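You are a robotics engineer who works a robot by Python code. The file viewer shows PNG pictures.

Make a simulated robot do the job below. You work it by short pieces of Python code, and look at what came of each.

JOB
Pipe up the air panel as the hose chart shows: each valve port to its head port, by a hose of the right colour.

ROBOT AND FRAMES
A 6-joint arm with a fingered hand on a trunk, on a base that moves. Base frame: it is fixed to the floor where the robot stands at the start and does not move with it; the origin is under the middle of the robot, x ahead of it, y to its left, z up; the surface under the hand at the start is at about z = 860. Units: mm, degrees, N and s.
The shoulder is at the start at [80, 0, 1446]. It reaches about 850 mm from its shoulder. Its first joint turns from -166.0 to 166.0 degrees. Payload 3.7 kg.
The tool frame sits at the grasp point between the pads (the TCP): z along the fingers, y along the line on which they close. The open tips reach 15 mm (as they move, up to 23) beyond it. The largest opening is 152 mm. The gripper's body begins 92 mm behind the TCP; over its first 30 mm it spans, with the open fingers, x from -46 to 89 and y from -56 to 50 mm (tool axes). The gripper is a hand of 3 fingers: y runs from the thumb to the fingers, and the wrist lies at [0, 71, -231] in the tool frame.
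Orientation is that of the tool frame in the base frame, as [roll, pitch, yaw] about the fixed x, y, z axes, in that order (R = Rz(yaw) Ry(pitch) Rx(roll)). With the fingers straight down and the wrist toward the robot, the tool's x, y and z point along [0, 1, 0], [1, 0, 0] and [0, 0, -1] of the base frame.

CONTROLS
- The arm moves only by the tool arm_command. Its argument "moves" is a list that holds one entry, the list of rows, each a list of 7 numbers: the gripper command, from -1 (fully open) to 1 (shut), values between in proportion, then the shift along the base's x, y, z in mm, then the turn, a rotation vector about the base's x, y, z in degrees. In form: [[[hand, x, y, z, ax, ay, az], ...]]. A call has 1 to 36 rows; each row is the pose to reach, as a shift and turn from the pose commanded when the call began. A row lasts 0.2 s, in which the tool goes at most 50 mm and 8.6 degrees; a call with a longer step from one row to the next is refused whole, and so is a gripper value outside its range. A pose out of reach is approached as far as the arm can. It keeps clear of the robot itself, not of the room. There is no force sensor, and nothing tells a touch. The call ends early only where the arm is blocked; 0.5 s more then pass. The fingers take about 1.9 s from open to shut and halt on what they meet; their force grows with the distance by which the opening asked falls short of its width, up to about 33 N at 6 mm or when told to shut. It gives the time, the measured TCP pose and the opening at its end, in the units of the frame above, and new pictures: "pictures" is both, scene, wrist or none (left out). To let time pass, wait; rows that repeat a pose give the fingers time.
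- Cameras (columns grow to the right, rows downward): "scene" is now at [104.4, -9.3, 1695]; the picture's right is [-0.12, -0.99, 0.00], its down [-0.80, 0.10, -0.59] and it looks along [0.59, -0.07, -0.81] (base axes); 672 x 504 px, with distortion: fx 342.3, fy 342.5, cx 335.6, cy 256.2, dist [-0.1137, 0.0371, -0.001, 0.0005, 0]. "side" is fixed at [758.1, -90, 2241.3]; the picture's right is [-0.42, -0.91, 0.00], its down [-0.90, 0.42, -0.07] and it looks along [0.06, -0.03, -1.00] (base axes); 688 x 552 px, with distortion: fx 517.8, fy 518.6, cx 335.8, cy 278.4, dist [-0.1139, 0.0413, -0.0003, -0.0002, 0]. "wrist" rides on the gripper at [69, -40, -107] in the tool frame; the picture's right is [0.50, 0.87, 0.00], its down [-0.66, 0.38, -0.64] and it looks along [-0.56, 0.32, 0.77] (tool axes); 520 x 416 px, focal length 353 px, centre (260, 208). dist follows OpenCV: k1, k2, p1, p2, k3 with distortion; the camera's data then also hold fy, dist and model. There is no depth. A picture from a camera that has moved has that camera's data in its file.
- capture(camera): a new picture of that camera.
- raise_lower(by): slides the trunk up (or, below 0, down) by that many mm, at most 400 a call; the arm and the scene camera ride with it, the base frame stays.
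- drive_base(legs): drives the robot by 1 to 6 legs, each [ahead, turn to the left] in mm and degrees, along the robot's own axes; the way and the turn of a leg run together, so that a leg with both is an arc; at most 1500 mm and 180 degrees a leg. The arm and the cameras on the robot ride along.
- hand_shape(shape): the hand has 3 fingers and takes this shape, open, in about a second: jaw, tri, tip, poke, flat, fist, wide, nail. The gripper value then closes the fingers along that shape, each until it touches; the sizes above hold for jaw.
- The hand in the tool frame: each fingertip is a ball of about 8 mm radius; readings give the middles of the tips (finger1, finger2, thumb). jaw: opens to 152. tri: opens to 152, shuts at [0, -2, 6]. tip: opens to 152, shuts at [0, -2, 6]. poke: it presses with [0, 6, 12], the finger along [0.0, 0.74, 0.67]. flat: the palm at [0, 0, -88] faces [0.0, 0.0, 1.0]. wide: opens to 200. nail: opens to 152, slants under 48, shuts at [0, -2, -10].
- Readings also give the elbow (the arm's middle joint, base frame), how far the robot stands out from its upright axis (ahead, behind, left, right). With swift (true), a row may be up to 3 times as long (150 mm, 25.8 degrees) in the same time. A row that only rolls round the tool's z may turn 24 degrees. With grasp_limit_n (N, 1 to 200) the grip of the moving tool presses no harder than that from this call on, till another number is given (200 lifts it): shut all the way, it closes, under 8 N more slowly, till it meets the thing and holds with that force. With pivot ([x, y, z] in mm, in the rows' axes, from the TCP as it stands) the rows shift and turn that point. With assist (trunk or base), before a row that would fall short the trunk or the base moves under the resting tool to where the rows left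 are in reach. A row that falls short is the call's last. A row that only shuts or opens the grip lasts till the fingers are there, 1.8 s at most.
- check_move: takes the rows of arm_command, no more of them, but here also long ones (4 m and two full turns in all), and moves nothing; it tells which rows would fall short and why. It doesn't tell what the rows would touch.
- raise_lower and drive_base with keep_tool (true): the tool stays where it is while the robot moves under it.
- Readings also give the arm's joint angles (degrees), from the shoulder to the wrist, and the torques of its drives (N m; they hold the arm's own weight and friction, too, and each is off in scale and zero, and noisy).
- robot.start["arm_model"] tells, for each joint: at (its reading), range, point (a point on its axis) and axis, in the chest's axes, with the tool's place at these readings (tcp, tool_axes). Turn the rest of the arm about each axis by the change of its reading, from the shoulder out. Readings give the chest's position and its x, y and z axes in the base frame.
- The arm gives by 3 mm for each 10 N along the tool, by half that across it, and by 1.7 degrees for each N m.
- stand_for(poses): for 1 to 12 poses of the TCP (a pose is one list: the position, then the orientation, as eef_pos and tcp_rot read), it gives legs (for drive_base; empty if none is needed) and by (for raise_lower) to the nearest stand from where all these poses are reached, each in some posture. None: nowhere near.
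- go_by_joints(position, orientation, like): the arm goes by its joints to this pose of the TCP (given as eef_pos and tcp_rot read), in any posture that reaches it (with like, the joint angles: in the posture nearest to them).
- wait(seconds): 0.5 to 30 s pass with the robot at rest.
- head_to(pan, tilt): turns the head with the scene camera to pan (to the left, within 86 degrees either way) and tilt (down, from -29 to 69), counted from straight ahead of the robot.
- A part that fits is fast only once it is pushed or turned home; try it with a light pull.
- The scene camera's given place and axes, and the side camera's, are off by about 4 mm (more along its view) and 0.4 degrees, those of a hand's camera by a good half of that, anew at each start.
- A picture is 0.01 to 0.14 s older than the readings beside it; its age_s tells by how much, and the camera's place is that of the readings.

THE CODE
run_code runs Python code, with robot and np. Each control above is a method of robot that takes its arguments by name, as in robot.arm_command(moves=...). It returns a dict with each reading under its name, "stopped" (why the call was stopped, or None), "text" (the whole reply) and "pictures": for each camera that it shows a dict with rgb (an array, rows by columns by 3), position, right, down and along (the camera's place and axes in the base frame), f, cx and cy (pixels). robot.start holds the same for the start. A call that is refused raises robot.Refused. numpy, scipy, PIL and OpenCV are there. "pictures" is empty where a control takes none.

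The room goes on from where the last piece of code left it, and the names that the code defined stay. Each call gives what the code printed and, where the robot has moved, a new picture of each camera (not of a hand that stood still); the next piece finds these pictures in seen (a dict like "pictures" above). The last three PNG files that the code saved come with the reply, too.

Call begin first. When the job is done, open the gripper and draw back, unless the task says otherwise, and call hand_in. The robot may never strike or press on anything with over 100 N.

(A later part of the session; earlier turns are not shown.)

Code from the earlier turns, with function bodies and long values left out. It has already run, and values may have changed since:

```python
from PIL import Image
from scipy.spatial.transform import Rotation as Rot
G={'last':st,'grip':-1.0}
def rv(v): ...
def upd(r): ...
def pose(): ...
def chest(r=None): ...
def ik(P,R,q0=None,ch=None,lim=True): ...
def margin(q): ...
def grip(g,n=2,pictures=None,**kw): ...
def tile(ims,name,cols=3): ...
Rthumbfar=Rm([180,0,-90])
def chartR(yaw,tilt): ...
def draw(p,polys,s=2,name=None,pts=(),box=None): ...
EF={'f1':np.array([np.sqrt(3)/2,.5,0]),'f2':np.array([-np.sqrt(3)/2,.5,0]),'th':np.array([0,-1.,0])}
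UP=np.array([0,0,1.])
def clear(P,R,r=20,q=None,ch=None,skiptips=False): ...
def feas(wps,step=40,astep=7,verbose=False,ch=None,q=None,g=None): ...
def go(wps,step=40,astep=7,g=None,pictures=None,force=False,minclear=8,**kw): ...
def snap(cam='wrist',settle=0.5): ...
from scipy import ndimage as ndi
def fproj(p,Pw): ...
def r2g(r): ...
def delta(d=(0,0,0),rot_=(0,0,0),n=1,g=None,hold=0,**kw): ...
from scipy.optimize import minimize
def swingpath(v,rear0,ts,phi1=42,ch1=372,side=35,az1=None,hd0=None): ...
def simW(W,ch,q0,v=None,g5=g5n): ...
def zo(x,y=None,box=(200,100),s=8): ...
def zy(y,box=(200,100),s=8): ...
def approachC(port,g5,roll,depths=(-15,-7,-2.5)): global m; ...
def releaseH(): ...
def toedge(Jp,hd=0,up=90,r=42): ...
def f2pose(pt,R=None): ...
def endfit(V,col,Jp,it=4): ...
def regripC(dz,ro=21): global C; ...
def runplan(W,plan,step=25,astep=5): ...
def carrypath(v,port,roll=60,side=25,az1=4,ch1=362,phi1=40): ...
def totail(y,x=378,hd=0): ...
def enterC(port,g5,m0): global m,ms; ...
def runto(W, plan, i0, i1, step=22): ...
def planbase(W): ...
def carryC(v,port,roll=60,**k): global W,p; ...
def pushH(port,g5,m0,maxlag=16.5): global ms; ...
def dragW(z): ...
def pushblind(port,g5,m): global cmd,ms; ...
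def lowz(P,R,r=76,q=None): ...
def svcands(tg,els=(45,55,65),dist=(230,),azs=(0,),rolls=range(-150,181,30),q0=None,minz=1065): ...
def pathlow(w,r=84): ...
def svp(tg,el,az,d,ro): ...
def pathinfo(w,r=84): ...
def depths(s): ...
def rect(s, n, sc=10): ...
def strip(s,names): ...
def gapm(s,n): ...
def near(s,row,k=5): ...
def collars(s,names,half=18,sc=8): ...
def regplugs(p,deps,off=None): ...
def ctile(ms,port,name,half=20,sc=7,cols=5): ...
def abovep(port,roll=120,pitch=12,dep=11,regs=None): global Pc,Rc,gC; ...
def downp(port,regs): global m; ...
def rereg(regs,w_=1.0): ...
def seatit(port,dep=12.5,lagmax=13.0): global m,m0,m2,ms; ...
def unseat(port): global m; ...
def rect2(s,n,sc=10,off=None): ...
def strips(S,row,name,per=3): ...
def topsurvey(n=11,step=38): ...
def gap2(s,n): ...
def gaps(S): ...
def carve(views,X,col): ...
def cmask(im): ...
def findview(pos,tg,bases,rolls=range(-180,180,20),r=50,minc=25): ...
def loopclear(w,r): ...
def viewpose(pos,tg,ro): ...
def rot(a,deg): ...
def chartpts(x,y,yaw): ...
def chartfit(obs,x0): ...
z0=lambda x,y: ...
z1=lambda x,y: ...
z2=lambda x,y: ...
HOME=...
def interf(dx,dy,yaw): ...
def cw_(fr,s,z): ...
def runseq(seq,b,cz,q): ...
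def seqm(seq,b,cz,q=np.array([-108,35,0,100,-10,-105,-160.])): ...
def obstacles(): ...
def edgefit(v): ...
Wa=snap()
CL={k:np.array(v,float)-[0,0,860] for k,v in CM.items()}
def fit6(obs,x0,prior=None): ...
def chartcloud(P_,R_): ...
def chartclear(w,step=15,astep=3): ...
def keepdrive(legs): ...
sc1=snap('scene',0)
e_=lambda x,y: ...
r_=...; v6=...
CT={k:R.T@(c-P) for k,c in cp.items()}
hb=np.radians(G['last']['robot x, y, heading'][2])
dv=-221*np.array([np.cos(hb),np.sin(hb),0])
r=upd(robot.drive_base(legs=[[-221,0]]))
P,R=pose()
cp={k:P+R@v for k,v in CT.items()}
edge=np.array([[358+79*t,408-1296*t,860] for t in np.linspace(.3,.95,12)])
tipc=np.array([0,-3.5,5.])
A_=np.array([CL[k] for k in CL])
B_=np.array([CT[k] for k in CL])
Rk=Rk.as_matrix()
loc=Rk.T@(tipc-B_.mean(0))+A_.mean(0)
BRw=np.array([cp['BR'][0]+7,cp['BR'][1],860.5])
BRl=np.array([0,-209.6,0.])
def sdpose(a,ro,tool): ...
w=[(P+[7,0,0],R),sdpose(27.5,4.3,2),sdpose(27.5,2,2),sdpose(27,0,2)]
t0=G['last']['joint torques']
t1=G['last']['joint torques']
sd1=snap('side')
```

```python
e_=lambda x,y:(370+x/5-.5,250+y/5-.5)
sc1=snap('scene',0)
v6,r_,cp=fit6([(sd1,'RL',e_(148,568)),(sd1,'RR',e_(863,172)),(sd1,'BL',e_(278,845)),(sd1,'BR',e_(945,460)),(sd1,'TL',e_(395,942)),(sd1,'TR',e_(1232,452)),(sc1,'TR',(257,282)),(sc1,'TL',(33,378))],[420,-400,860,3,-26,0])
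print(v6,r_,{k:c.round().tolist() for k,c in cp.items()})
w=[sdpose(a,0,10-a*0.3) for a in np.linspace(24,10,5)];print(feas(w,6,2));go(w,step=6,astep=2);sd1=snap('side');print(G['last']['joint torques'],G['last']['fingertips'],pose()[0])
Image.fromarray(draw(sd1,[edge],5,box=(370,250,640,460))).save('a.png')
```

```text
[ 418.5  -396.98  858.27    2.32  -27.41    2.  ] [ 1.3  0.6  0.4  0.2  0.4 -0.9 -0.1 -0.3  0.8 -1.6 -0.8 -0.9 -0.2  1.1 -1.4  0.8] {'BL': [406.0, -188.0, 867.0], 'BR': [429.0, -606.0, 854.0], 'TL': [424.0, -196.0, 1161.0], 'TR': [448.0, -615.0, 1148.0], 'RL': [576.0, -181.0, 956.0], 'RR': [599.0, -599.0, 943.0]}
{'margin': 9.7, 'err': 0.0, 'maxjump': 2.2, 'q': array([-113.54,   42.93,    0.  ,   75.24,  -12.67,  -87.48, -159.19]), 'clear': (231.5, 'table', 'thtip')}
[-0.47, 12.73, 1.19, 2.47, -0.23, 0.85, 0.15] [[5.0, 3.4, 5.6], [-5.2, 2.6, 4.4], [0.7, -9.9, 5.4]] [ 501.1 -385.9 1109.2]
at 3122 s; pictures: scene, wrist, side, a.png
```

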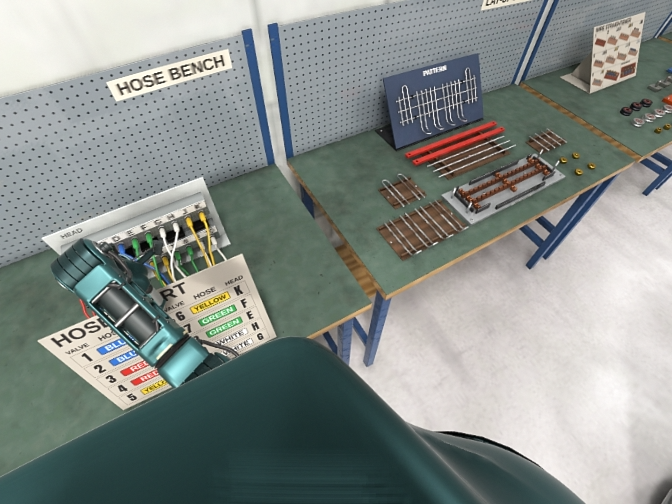

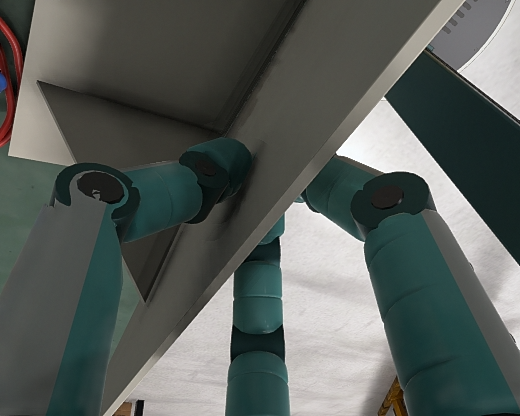

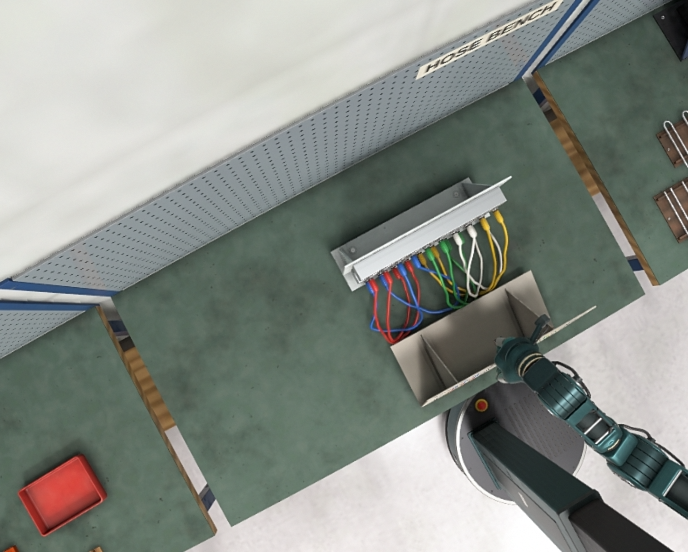

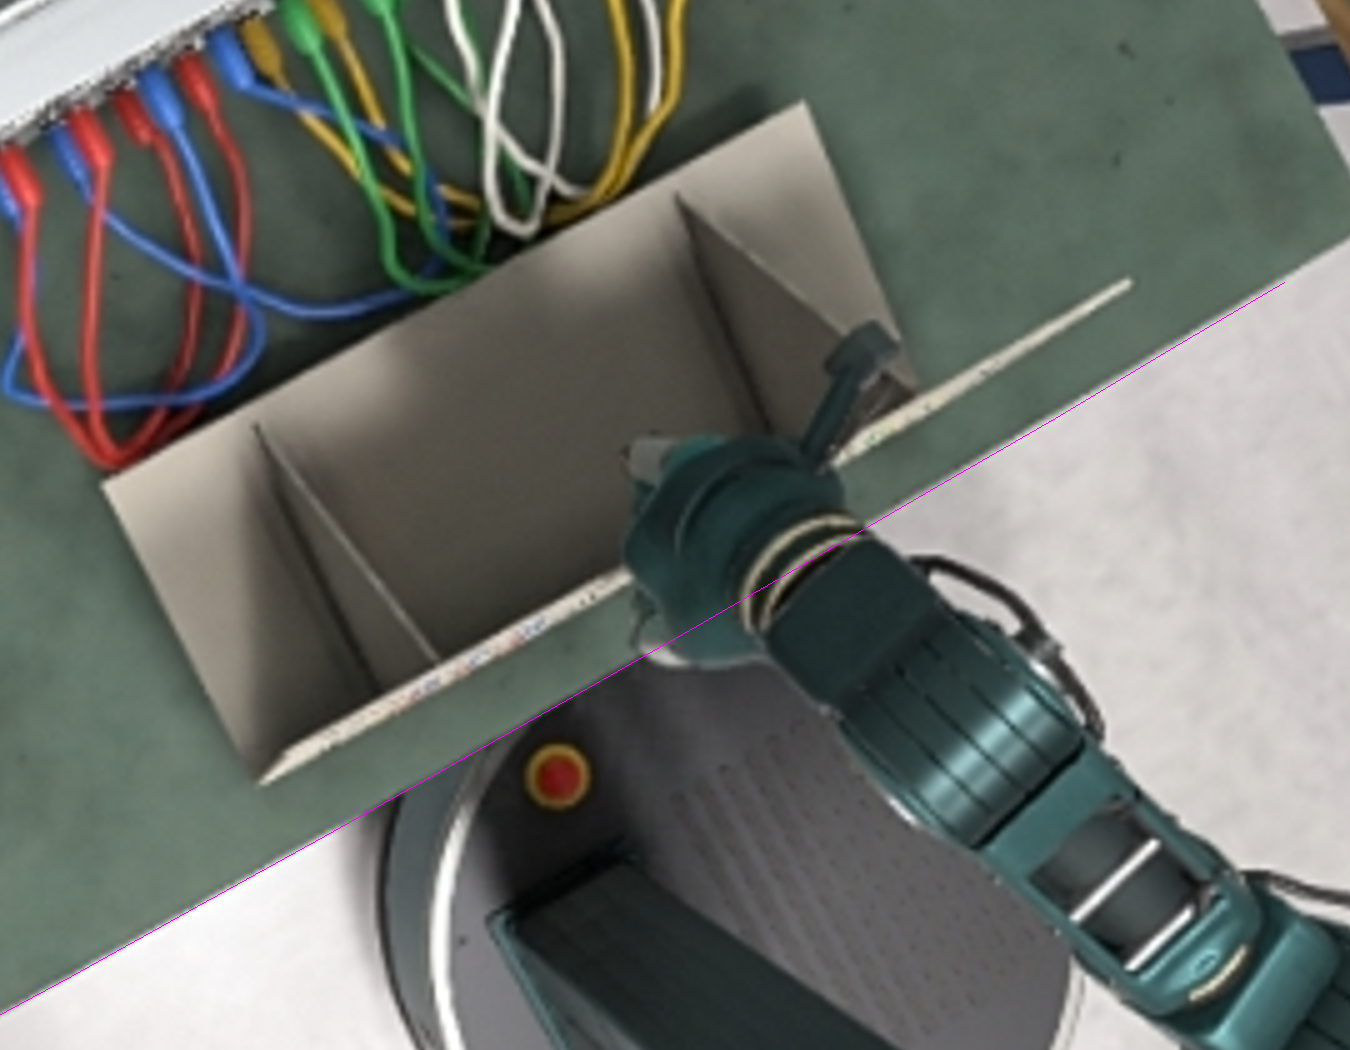

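```python
sc1=snap('scene',0)
v6,r_,cp=fit6([(sd1,'RL',e_(102,485)),(sd1,'RR',e_(804,100)),(sd1,'BR',e_(918,395)),(sd1,'TL',e_(260,783)),(sd1,'TR',e_(1131,282)),(sc1,'TR',(243,254)),(sc1,'TL',(38,341))],[450,-400,860,3,-18,0])
print(v6,r_,{k:c.round().tolist() for k,c in cp.items()},pose()[0])
P,R=pose();Rch=rv([0,0,v6[3]])@rv([0,v6[4],0])@rv([v6[5],0,0]);print('grip in chart',Rch.T@(P+R@tipc-v6[:3]))
```

```text
[ 452.62 -400.17  851.65    3.42  -17.87   -0.21] [ 0.4 -0.7 -0.2 -1.   1.1  0.6  5.3 -4.9 -1.9  0.5 -2.4  1.4 -2.1  2.5] {'BL': [440.0, -191.0, 853.0], 'BR': [464.0, -609.0, 854.0], 'TL': [506.0, -186.0, 1140.0], 'TR': [531.0, -605.0, 1142.0], 'RL': [622.0, -180.0, 913.0], 'RR': [646.0, -598.0, 914.0]} [ 501.1 -385.9 1109.2]
grip in chart [127.01  10.54 224.04]
at 3122 s; pictures: none, as the robot has not moved
```

```python
w=[(np.array([475,-387,1116.]),chartR(4.1,5)),(np.array([445,-389,1121.]),chartR(4.1,3)),(np.array([420,-391,1123.]),chartR(4.1,2))]
print(feas(w,6,2));go(w,step=6,astep=2);upd(robot.wait(seconds=1));print(pose()[0],G['last']['joint torques'])
for k in range(4):
    delta([0,0,-2.5],n=1);upd(robot.wait(seconds=0.5));print(pose()[0],G['last']['joint torques'])
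sd1=snap('side');Image.fromarray(draw(sd1,[edge],5,box=(370,250,640,460))).save('a.png')
```

```text
{'margin': 8.8, 'err': 0.0, 'maxjump': 2.5, 'q': array([-119.21,   30.4 ,    0.  ,  103.51,  -17.82,  -99.22, -158.99]), 'clear': (235.7, 'table', 'thtip')}
[ 419.3 -390.8 1118.8] [-0.74, 12.98, 1.48, 3.09, -0.3, 0.97, 0.16]
[ 418.4 -391.3 1118.3] [-1.13, 13.01, 0.89, 3.53, -0.28, 0.96, 0.21]
[ 419.7 -390.8 1114.9] [-0.96, 12.64, 1.07, 3.48, -0.17, 0.92, 0.23]
[ 420.4 -390.7 1114.6] [-0.92, 10.0, 1.0, 1.95, 0.0, 0.6, 0.24]
[ 420.5 -390.8 1114.5] [-0.37, 8.46, 1.25, 1.28, -0.08, 0.25, 0.1]
at 3131 s; pictures: scene, wrist, side, a.png
```

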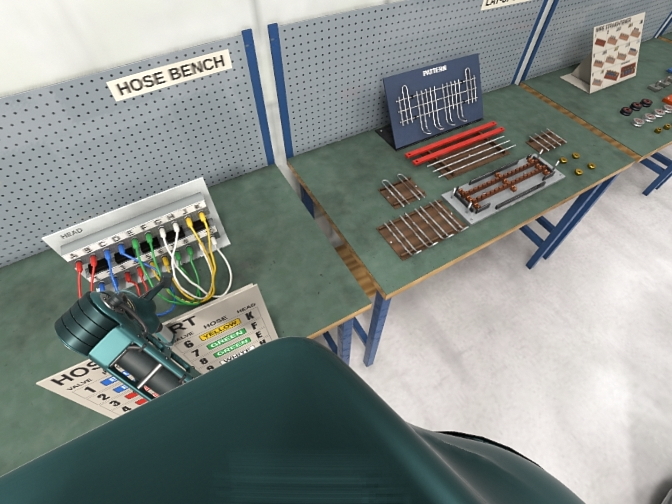

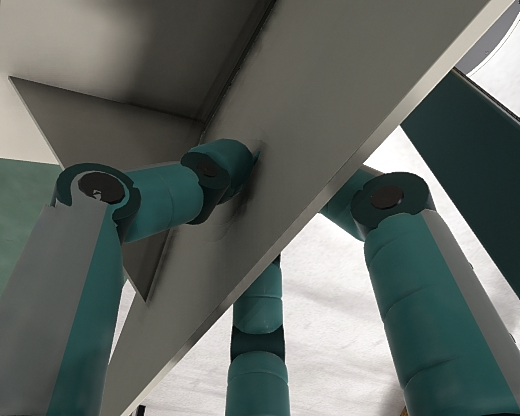

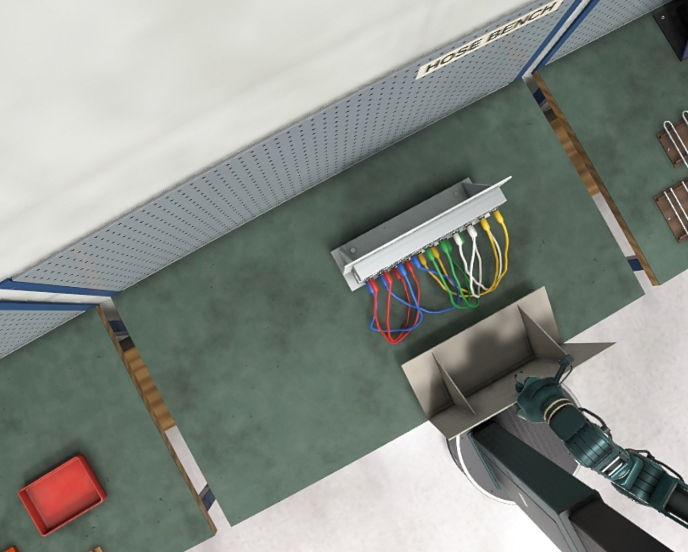

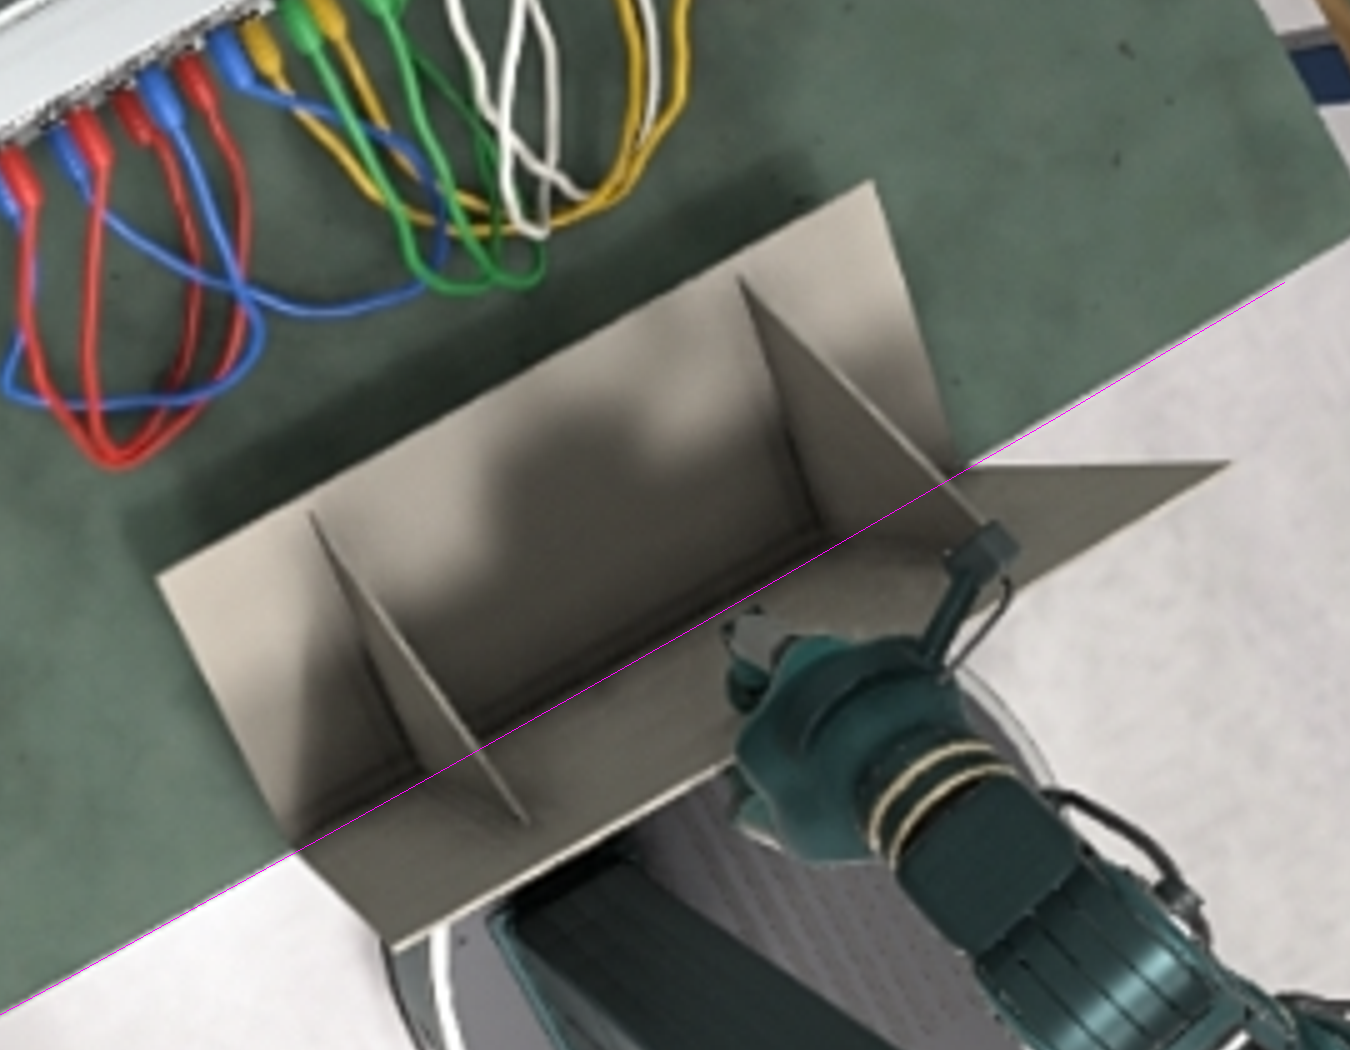

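```python
r0=254.;th=2.5;u=rv([0,0,3.4])@np.array([1,0,0.]);ax=rv([0,0,4.1])@np.array([0,1,0.])
delta([0,0,2.0],n=1)
def arcstep(dth):
    global th
    a,b=np.radians(th),np.radians(th+dth);d=u*r0*(np.sin(b)-np.sin(a))+UP*r0*(np.cos(b)-np.cos(a));th+=dth
    delta(d,ax*dth*0.29,n=3,pivot=[float(v) for v in pose()[1]@tipc]);print(round(th,1),pose()[0],G['last']['joint torques'])
for k in range(4): arcstep(4)
sd1=snap('side');Image.fromarray(draw(sd1,[edge],5,box=(370,250,640,460))).save('a.png')
```

```text
6.5 [ 437.6 -388.9 1112.4] [-0.86, 11.25, 0.96, 2.28, -0.01, 1.02, 0.24]
10.5 [ 454.3 -389.2 1109.7] [-1.29, 11.54, 1.58, 2.52, -0.07, 0.86, 0.24]
14.5 [ 471.7 -387.4 1105.7] [-0.09, 11.88, 1.13, 2.37, -0.13, 0.8, 0.15]
18.5 [ 488.1 -386.9 1101.2] [-0.73, 12.9, 1.03, 2.57, -0.19, 1.04, 0.22]
at 3136 s; pictures: scene, wrist, side, a.png
```

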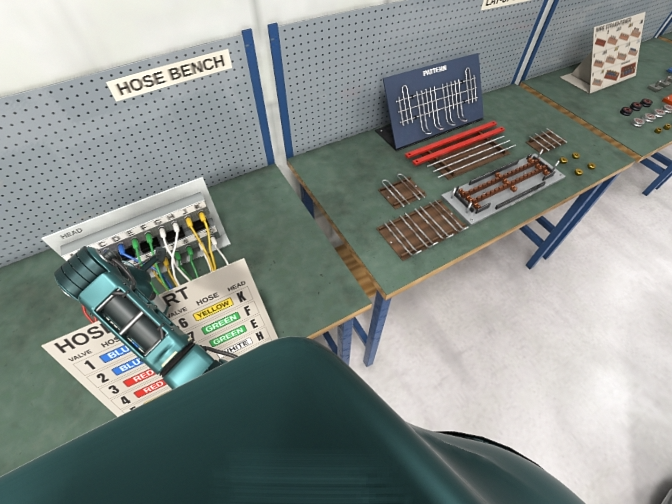

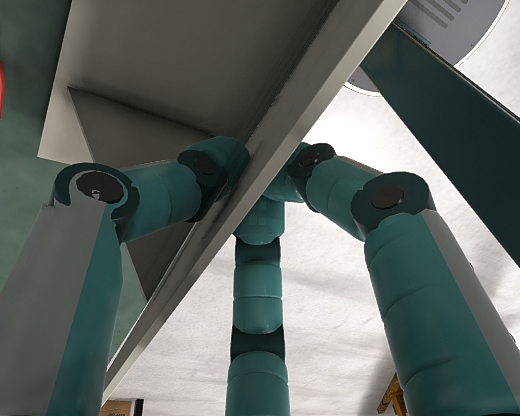

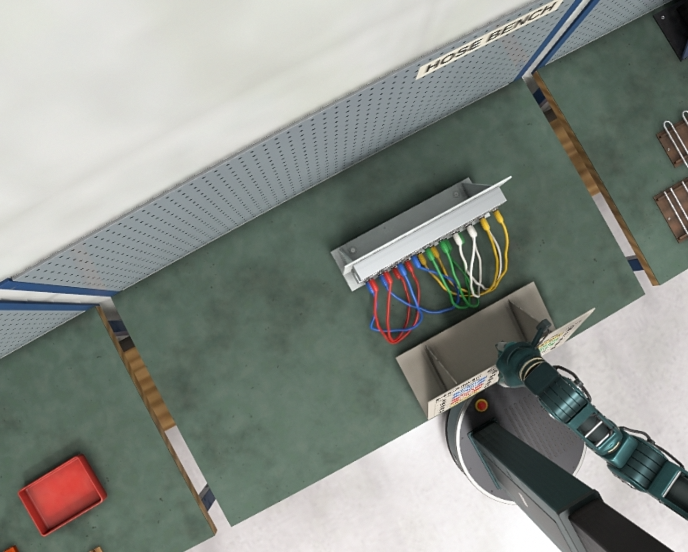

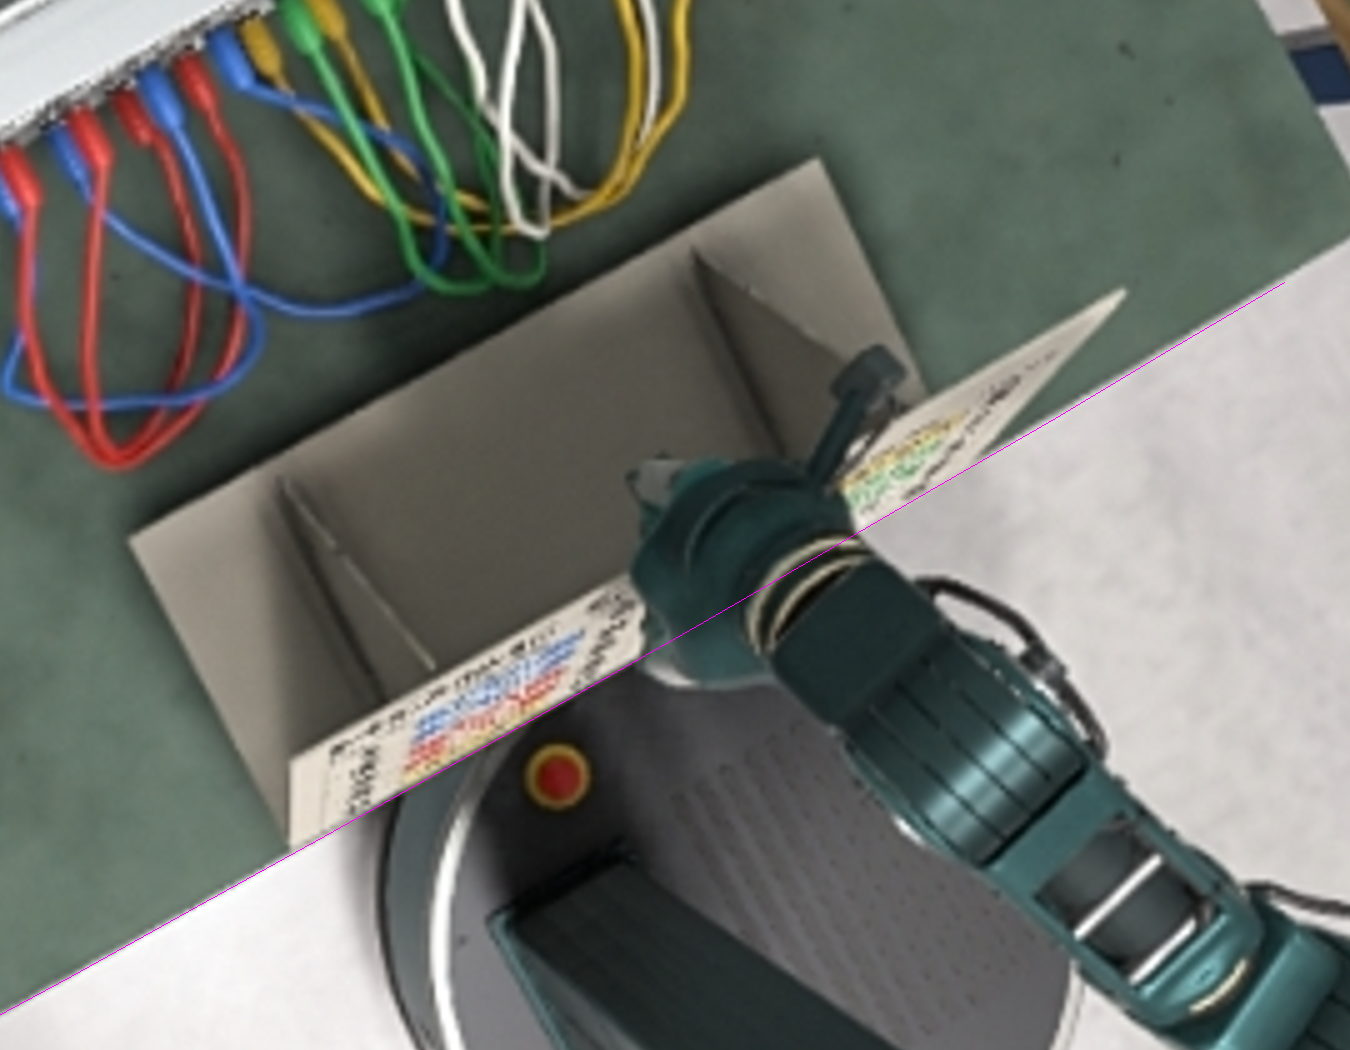

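```python
for dth in (4,3,2,1.2,1.2): arcstep(dth)
sd1=snap('side');Image.fromarray(draw(sd1,[edge,np.array([chartpts(412,-403,3.4)[k] for k in ('RL','RR','BR','TR','TL','BL','RL')])],5,box=(370,250,640,460))).save('a.png')
```

```text
22.5 [ 505.6 -385.9 1094.2] [-0.87, 13.59, 1.09, 3.11, -0.41, 1.04, 0.09]
25.5 [ 517.8 -385.7 1089.8] [0.01, 14.64, 0.94, 2.96, -0.28, 0.97, 0.07]
27.5 [ 525.  -384.7 1084.1] [0.85, 14.78, 1.32, 3.25, -0.45, 1.15, 0.09]
28.7 [ 527.6 -385.  1084.2] [-0.05, 14.11, 0.89, 1.73, -0.42, 1.59, 0.17]
29.9 [ 533.5 -384.4 1085.4] [0.55, 12.69, 0.99, 0.95, -0.61, 1.9, 0.19]
at 3141 s; pictures: scene, wrist, side, a.png
```

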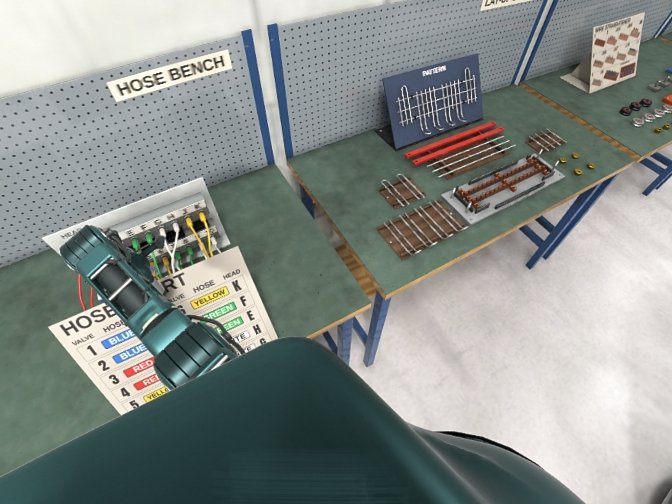

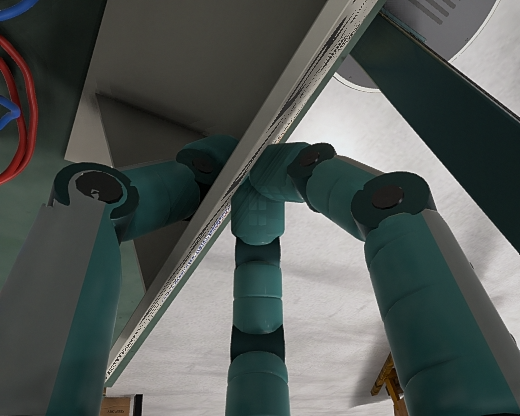

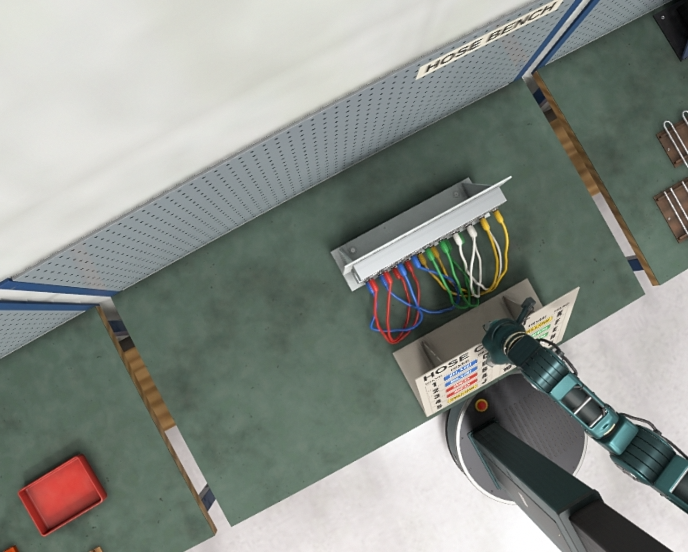

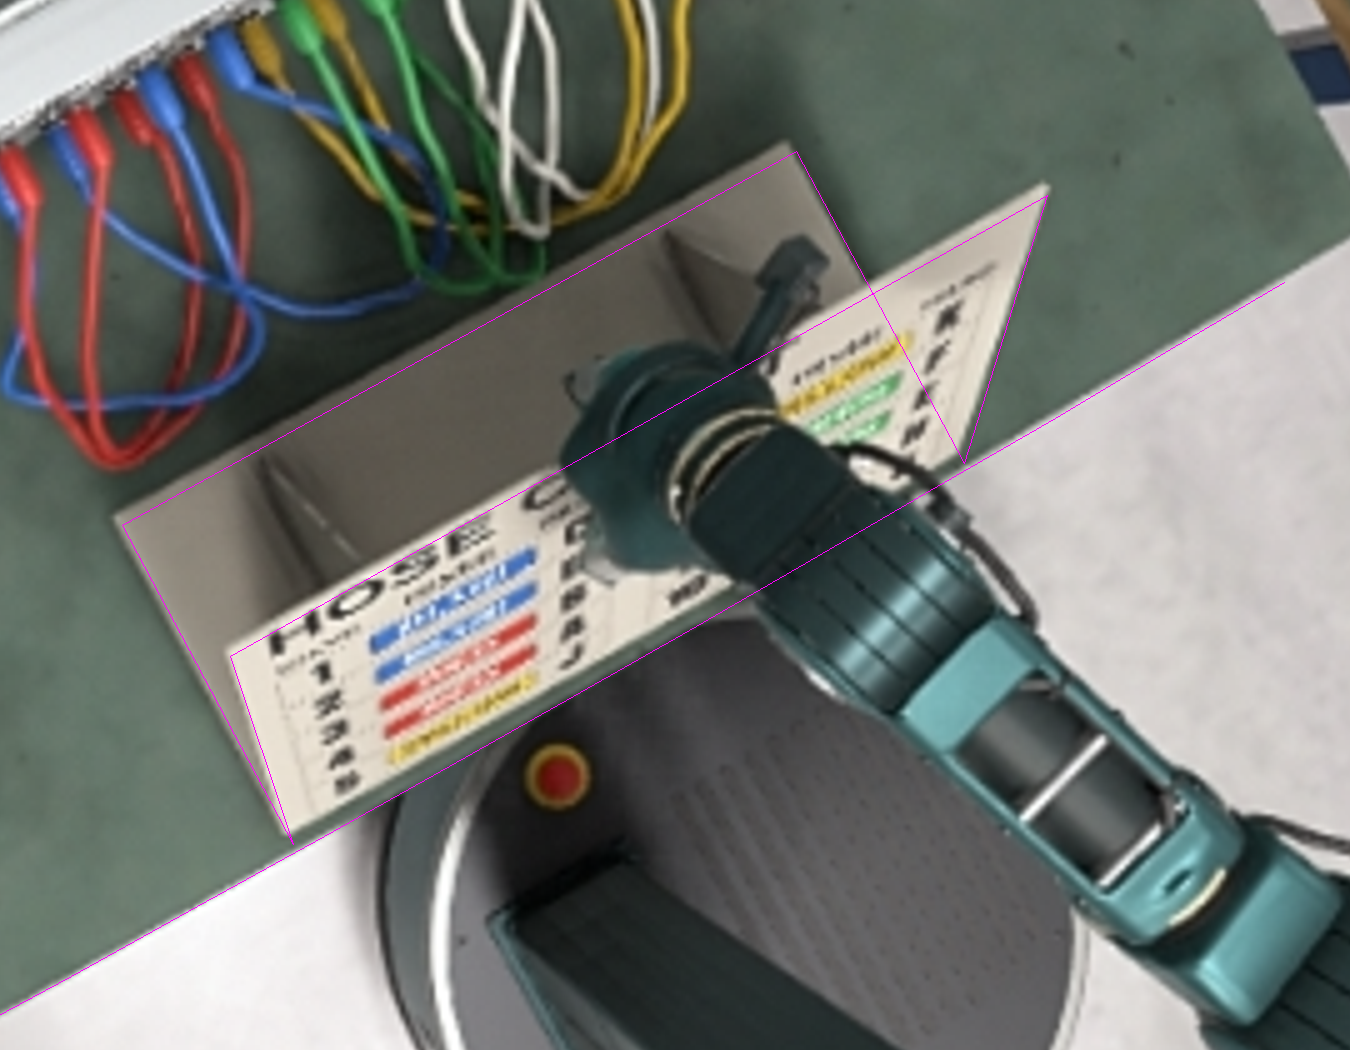

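```python
delta([-0.5,0,3.0],n=2);print(pose()[0],G['last']['joint torques'])
grip(1,2,grasp_limit_n=5);grip(0.8,2,grasp_limit_n=200);grip(0.45,2);grip(0.2,2)
P,R=pose();w=[(P+u*18+UP*35,R),(P+u*22+UP*70,R)];f=feas(w,12,3);print(f)
assert f['err']<1.5
go(w,step=12);sd1=snap('side')
w=[(P+u*0+UP*85,R),(P-u*70+UP*85,chartR(4.1,6))];f=feas(w,20,4);print(f)
if f['err']<1.5: go(w,step=20,astep=4)
sd1=snap('side');Image.fromarray(draw(sd1,[np.array([chartpts(417.5,-401,3.4)[k] for k in ('RL','RR','BR','TR','TL','BL','RL')])],5,box=(370,250,640,460))).save('a.png')
```

```text
[ 533.9 -384.4 1085.4] [-0.14, 14.04, 1.07, 2.82, -0.38, 1.45, 0.08]
{'margin': 11.9, 'err': 0.0, 'maxjump': 1.5, 'q': array([-110.53,   59.63,    0.  ,   50.  ,  -10.08,  -81.63, -160.15]), 'clear': (203.6, 'headfit', 'th')}
{'margin': 10.8, 'err': 0.0, 'maxjump': 8.7, 'q': array([-115.48,   42.25,    0.  ,   91.03,  -14.32, -101.61, -161.21]), 'clear': (230.2, 'headblk', 'th')}
at 3150 s; pictures: scene, wrist, side, a.png
```

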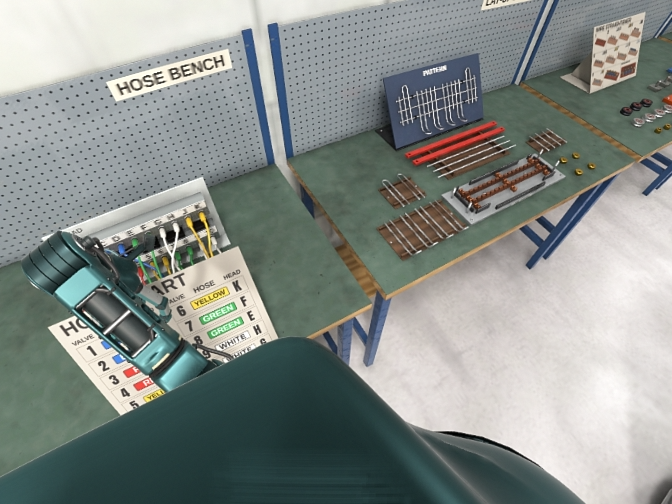

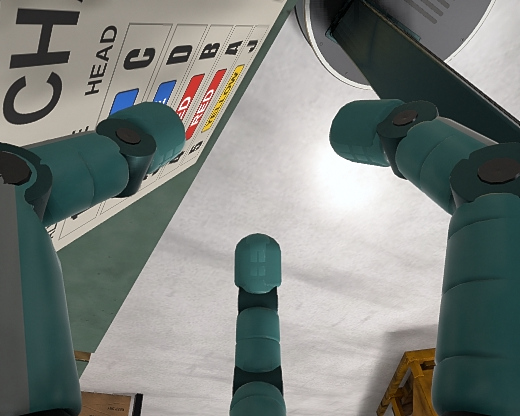

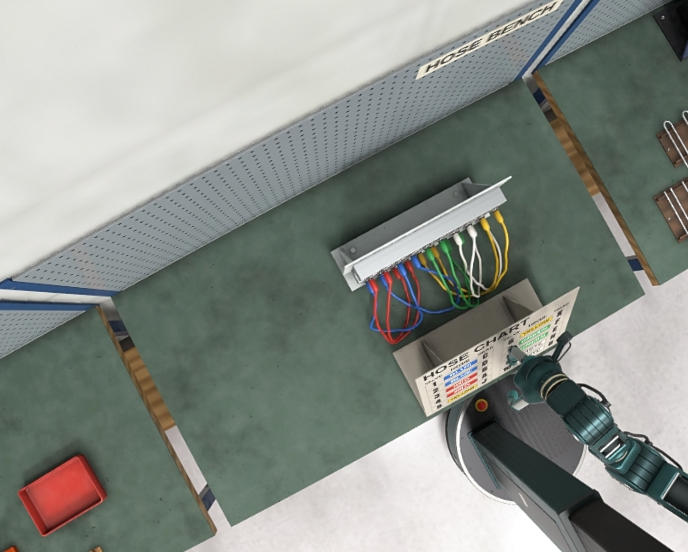

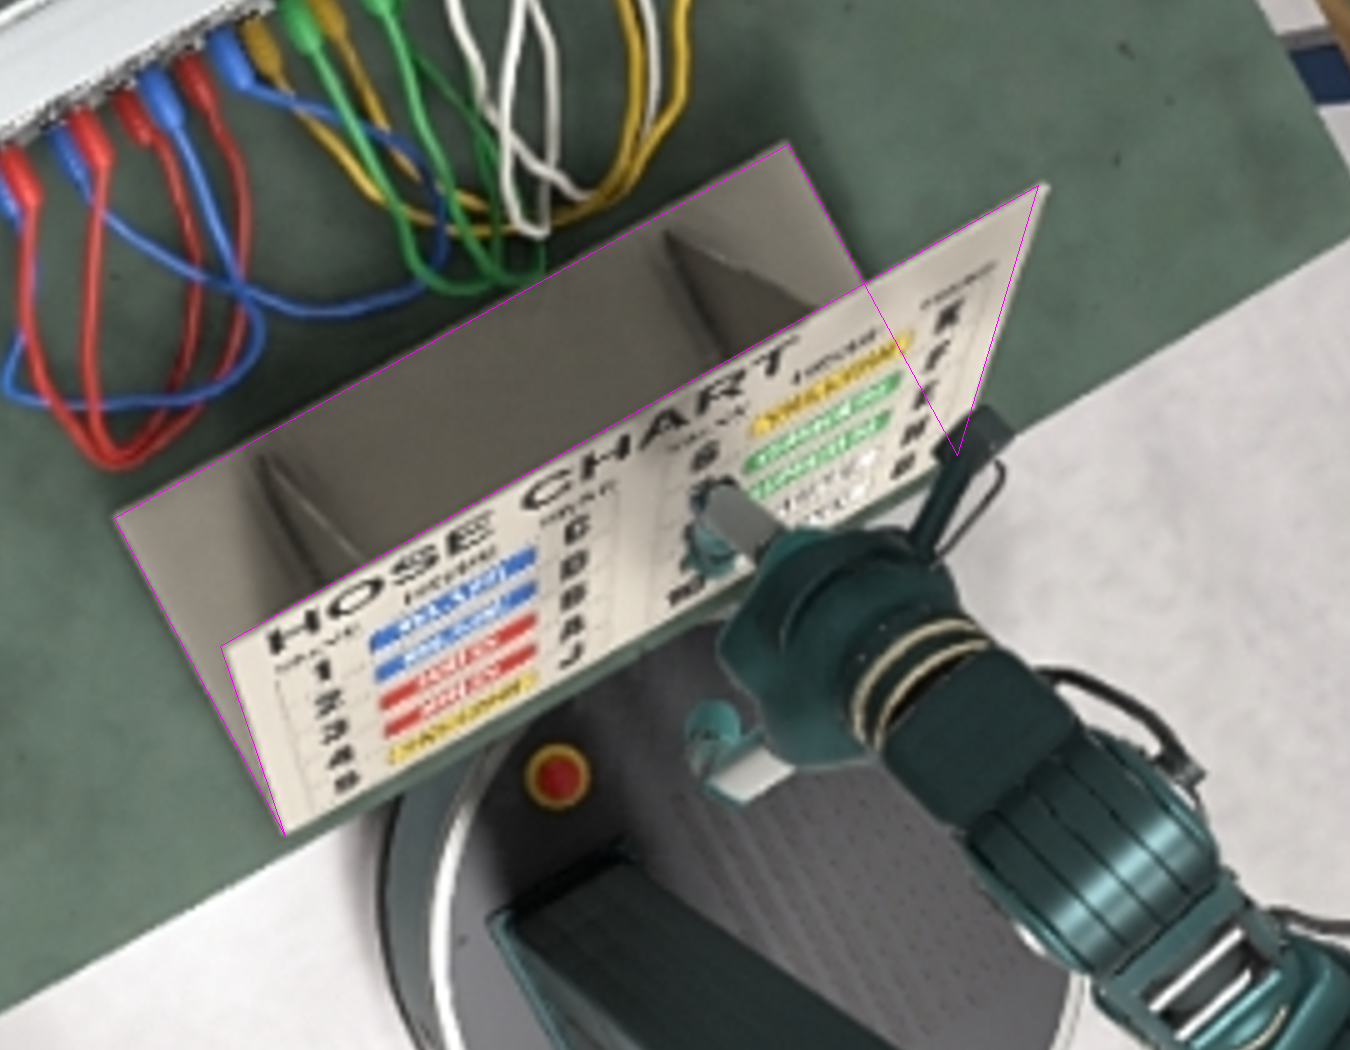

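```python
CP_=np.array([417.5,-401.5,3.4]);G['chartpose']=CP_.copy()
def pushpose(fr,gap,sg,tilt=0):
    Rt=rv([0,0,fr[2]])@rv([0,-tilt,0])@rv([0,0,60*sg])@Rthumbfar;tips=[Rt@(e*84+[0,0,6]) for e in EF.values()];ux=rv([0,0,fr[2]])@np.array([1,0,0.]);tips.sort(key=lambda t:-t@ux)
    mid=(tips[0]+tips[1])/2;return cw_(fr,0.6*(885-858)-9.3-gap,885)-mid,Rt
q0=np.array(G['last']['joint angles'],float)
for sg in (1,-1):
  for tilt in (0,-8):
    o=[]
    for gap in (25,-85):
        P_,R_=pushpose(CP_,gap,sg,tilt);q,e=ik(P_,R_,q0+[0,-10,0,-10,0,30,60],chest());o.append((P_.round(),q.round(),round(e,1),round(margin(q))))
    P_,R_=pushpose(CP_,25,sg,tilt);print(sg,tilt,o,clear(P_,R_,84,o[0][1]))
```

```text
1 0 [(array([ 358., -405.,  891.]), array([-112.,   14.,    0.,   80.,   26.,  -63., -172.]), np.float64(195.3), 0), (array([ 467., -399.,  891.]), array([-104.,   52.,    0.,   13.,   43.,  -41., -172.]), np.float64(298.2), 0)] (15.8, 'chart', 'thtip')
1 -8 [(array([ 359., -405.,  897.]), array([-110.,   20.,    0.,   72.,   29.,  -68., -172.]), np.float64(191.6), 0), (array([ 469., -398.,  897.]), array([-104.,   56.,    0.,    6.,   41.,  -43., -172.]), np.float64(267.3), 0)] (7.1, 'chart', 'cam')
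-1 0 [(array([ 358., -405.,  891.]), array([-128.,   21.,    0.,   65.,  -39.,  -93.,  -81.]), np.float64(0.0), 0), (array([ 467., -399.,  891.]), array([-120.,   54.,    0.,    2.,  -44.,  -64.,  -66.]), np.float64(12.2), 0)] (15.8, 'chart', 'thtip')
-1 -8 [(array([ 359., -405.,  897.]), array([-125.,   27.,    0.,   58.,  -35.,  -95.,  -86.]), np.float64(0.0), 3), (array([ 469., -398.,  897.]), array([-118.,   46.,    0.,   25.,  -35.,  -78.,  -84.]), np.float64(29.1), 10)] (15.8, 'chart', 'thtip')
at 3150 s; pictures: none, as the robot has not moved
```

```python
bx,by,hh=G['last']['robot x, y, heading']
for back in (100,160):
  for cz in (1400,1340,1280):
    b_=(bx-back*np.cos(np.radians(hh)),by-back*np.sin(np.radians(hh)),hh)
    sq=[(pushpose(CP_,25,-1)[0]+UP*120-u*10,pushpose(CP_,25,-1)[1])]+[pushpose(CP_,g_,-1) for g_ in (25,-30,-90)]
    print(back,cz,seqm(sq,b_,cz,np.array([-110,30,0,90,-30,-95,-90.])),seqm(sq[-1:],b_,cz,np.array([-110,30,0,90,-30,-95,-90.])))
```

```text
100 1400 (0.0, 28.8, [-116.0, 18.0, 0.0, 115.0, -48.0, -115.0, -123.0]) (18.9, 0.0, [-109.0, 31.0, 0.0, 66.0, -39.0, -89.0, -102.0])
100 1340 (0.0, 72.9, [-117.0, 26.0, 0.0, 121.0, -55.0, -115.0, -135.0]) (16.5, 0.0, [-109.0, 32.0, 0.0, 77.0, -40.0, -99.0, -110.0])
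100 1280 (0.0, 108.2, [-117.0, 35.0, 0.0, 123.0, -65.0, -115.0, -149.0]) (8.2, 0.0, [-109.0, 35.0, 0.0, 85.0, -41.0, -107.0, -117.0])
160 1400 (0.0, 9.4, [-107.0, 15.0, 0.0, 120.0, -45.0, -115.0, -130.0]) (26.1, 0.0, [-102.0, 27.0, 0.0, 72.0, -38.0, -87.0, -109.0])
160 1340 (0.0, 58.4, [-107.0, 23.0, 0.0, 126.0, -51.0, -115.0, -141.0]) (19.0, 0.0, [-102.0, 29.0, 0.0, 83.0, -38.0, -96.0, -117.0])
160 1280 (0.0, 101.2, [-108.0, 33.0, 0.0, 129.0, -61.0, -115.0, -155.0]) (10.4, 0.0, [-102.0, 32.0, 0.0, 90.0, -39.0, -105.0, -124.0])
at 3150 s; pictures: none, as the robot has not moved
```

```python
r=upd(robot.drive_base(legs=[[-160,0]]));print(G['last']['robot x, y, heading'],pose()[0],r['stopped'])
Pq,Rq=pushpose(CP_,25,-1);b_=G['last']['robot x, y, heading']
print(seqm([pushpose(CP_,g_,-1) for g_ in (25,-30,-90)],b_,1425,np.array([-110,30,0,90,-30,-95,-90.])))
w=[(np.array([440,-330,1130.]),rv([0,0,-25])@chartR(4,6)),(np.array([395,-385,1050.]),rv([0,0,-50])@chartR(4,2)),(Pq+UP*95+u*15,Rq)]
f=feas(w,25,6,g=r2g(38));print(f)
assert f['err']<1.5 and f['clear'][0]>20
go(w,step=25,astep=6,minclear=20,g=r2g(38));print(G['last']['joint angles'],G['last']['chest position'])
```

```text
[-3.9, -387.7, -85.7] [ 454.  -233.  1166.5] None
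(21.3, 0.0, [-107.0, 7.0, 0.0, 97.0, -39.0, -93.0, -109.0])
{'margin': 8.3, 'err': 0.0, 'maxjump': 5.1, 'q': array([-106.18,   11.13,    0.  ,  101.61,  -39.57,  -99.4 , -114.42]), 'clear': (67.7, 'chart', 'thtip')}
[-106.2, 11.2, 0.0, 101.0, -39.8, -99.1, -113.9] [-6.4, -385.7, 1476.5]
at 3155 s; pictures: scene, wrist, side
```

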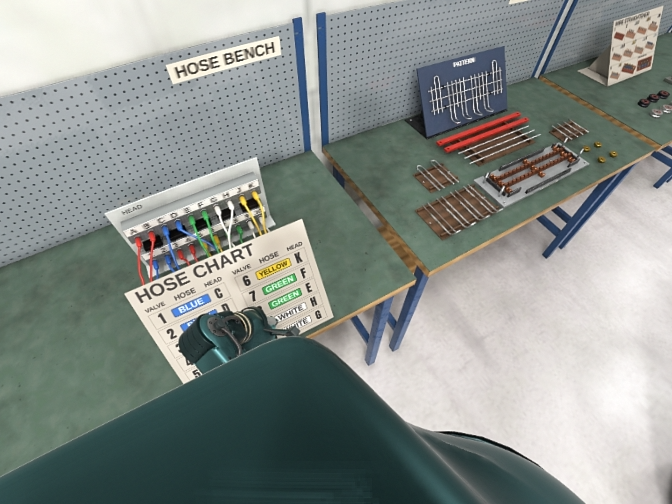

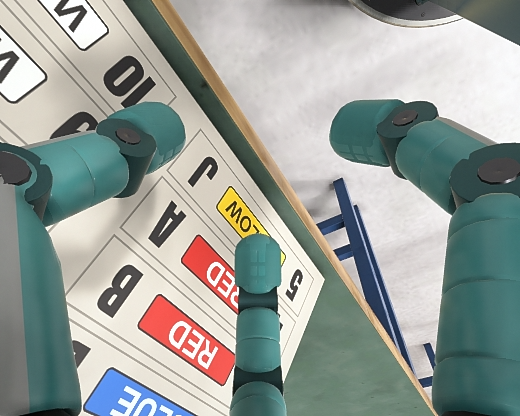

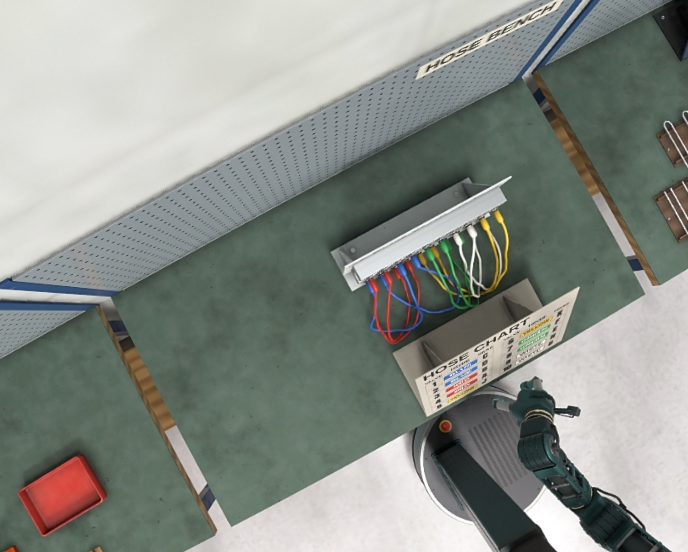

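```python
upd(robot.raise_lower(by=-50));delta(-u*15,n=1);grip(-1,3)
w=[(Pq+UP*20,Rq),(Pq,Rq)];f=feas(w,12,3);print(f);go(w,step=12,minclear=10);G['chartpose']=None
t0=np.array(G['last']['joint torques']);print(pose()[0],t0)
def pushto(ds,dy=0):
    delta(u*ds+np.array([0,dy,0]),n=max(1,int(abs(ds)/4)));print(pose()[0],G['last']['joint torques'])
def chartnow():
    # fit the flat-standing chart to the side picture by its edges
    s=snap('side');im=ndi.gaussian_filter(s['rgb'][...,0].astype(float),0.7)
    def sc(v):
        c=chartpts(*v);tot=0
        for a,b,t0_,t1_ in (('RL','RR',.02,.98),('RL','BL',.05,.9),('BL','BR',.03,.97),('RR','BR',.03,.35)):
            X=c[a]+np.linspace(t0_,t1_,40)[:,None]*(c[b]-c[a]);uv=fproj(s,X);d=uv[-1]-uv[0];n=np.array([-d[1],d[0]])/np.linalg.norm(d);n*=np.sign((uv.mean(0)-fproj(s,((c['RL']+c['BR'])/2)[None])[0])@n)
            tot+=np.mean(np.clip(ndi.map_coordinates(im,(uv-n).T[::-1],order=1)-ndi.map_coordinates(im,(uv+n).T[::-1],order=1),-10,40))
        return tot
    return s,sc
def chartmeas(x0):
    s,sc=chartnow();b=max((sc(x0+[a,b_,c]),a,b_,c) for a in range(-12,13,3) for b_ in (-6,-3,0,3,6) for c in (-1.5,0,1.5));x1=x0+np.array(b[1:])
    r_=minimize(lambda v:-sc(v),x1,method='Nelder-Mead',options=dict(xatol=.05,fatol=.05,initial_simplex=x1+np.r_[np.zeros((1,3)),np.diag([1.5,1.5,.4])]));v=r_.x
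    Image.fromarray(draw(s,[np.array([chartpts(*v)[k] for k in ('RL','RR','BR','TR','TL','BL','RL')])],6,box=(350,190,600,430))).save('a.png');print('chart',v.round(1),round(-r_.fun),'from start',(v-HOME).round(1),np.hypot(*(v-HOME)[:2]).round(1));return v
for ds in (20,15,15,15): pushto(ds,-ds*0.06)
CP_=chartmeas(CP_+[40,0,0])
```

```text
{'margin': 17.4, 'err': 0.0, 'maxjump': 2.5, 'q': array([-106.  ,    7.36,    0.  ,   96.18,  -38.79,  -92.14, -108.65]), 'clear': (15.8, 'chart', 'thtip')}
[ 357.5 -404.5  891.2] [-1.08  7.03  1.56  3.23 -0.46  0.48  0.24]
[ 376.8 -403.9  891.4] [-0.83, 8.22, 1.57, 3.43, -0.45, 0.56, 0.19]
[ 391.5 -404.3  892. ] [-1.39, 8.87, 0.94, 3.28, -0.43, 0.83, 0.26]
[ 405.3 -405.1  893.6] [-0.49, 9.59, 1.16, 3.32, -0.5, 0.74, 0.32]
[ 421.6 -405.3  891.6] [-0.57, 9.57, 0.71, 3.93, -0.41, 0.77, 0.29]
chart [ 467.7 -398.6    3.4] 132 from start [-55.6 -16.8   2.3] 58.1
at 3165 s; pictures: scene, wrist, side, a.png
```

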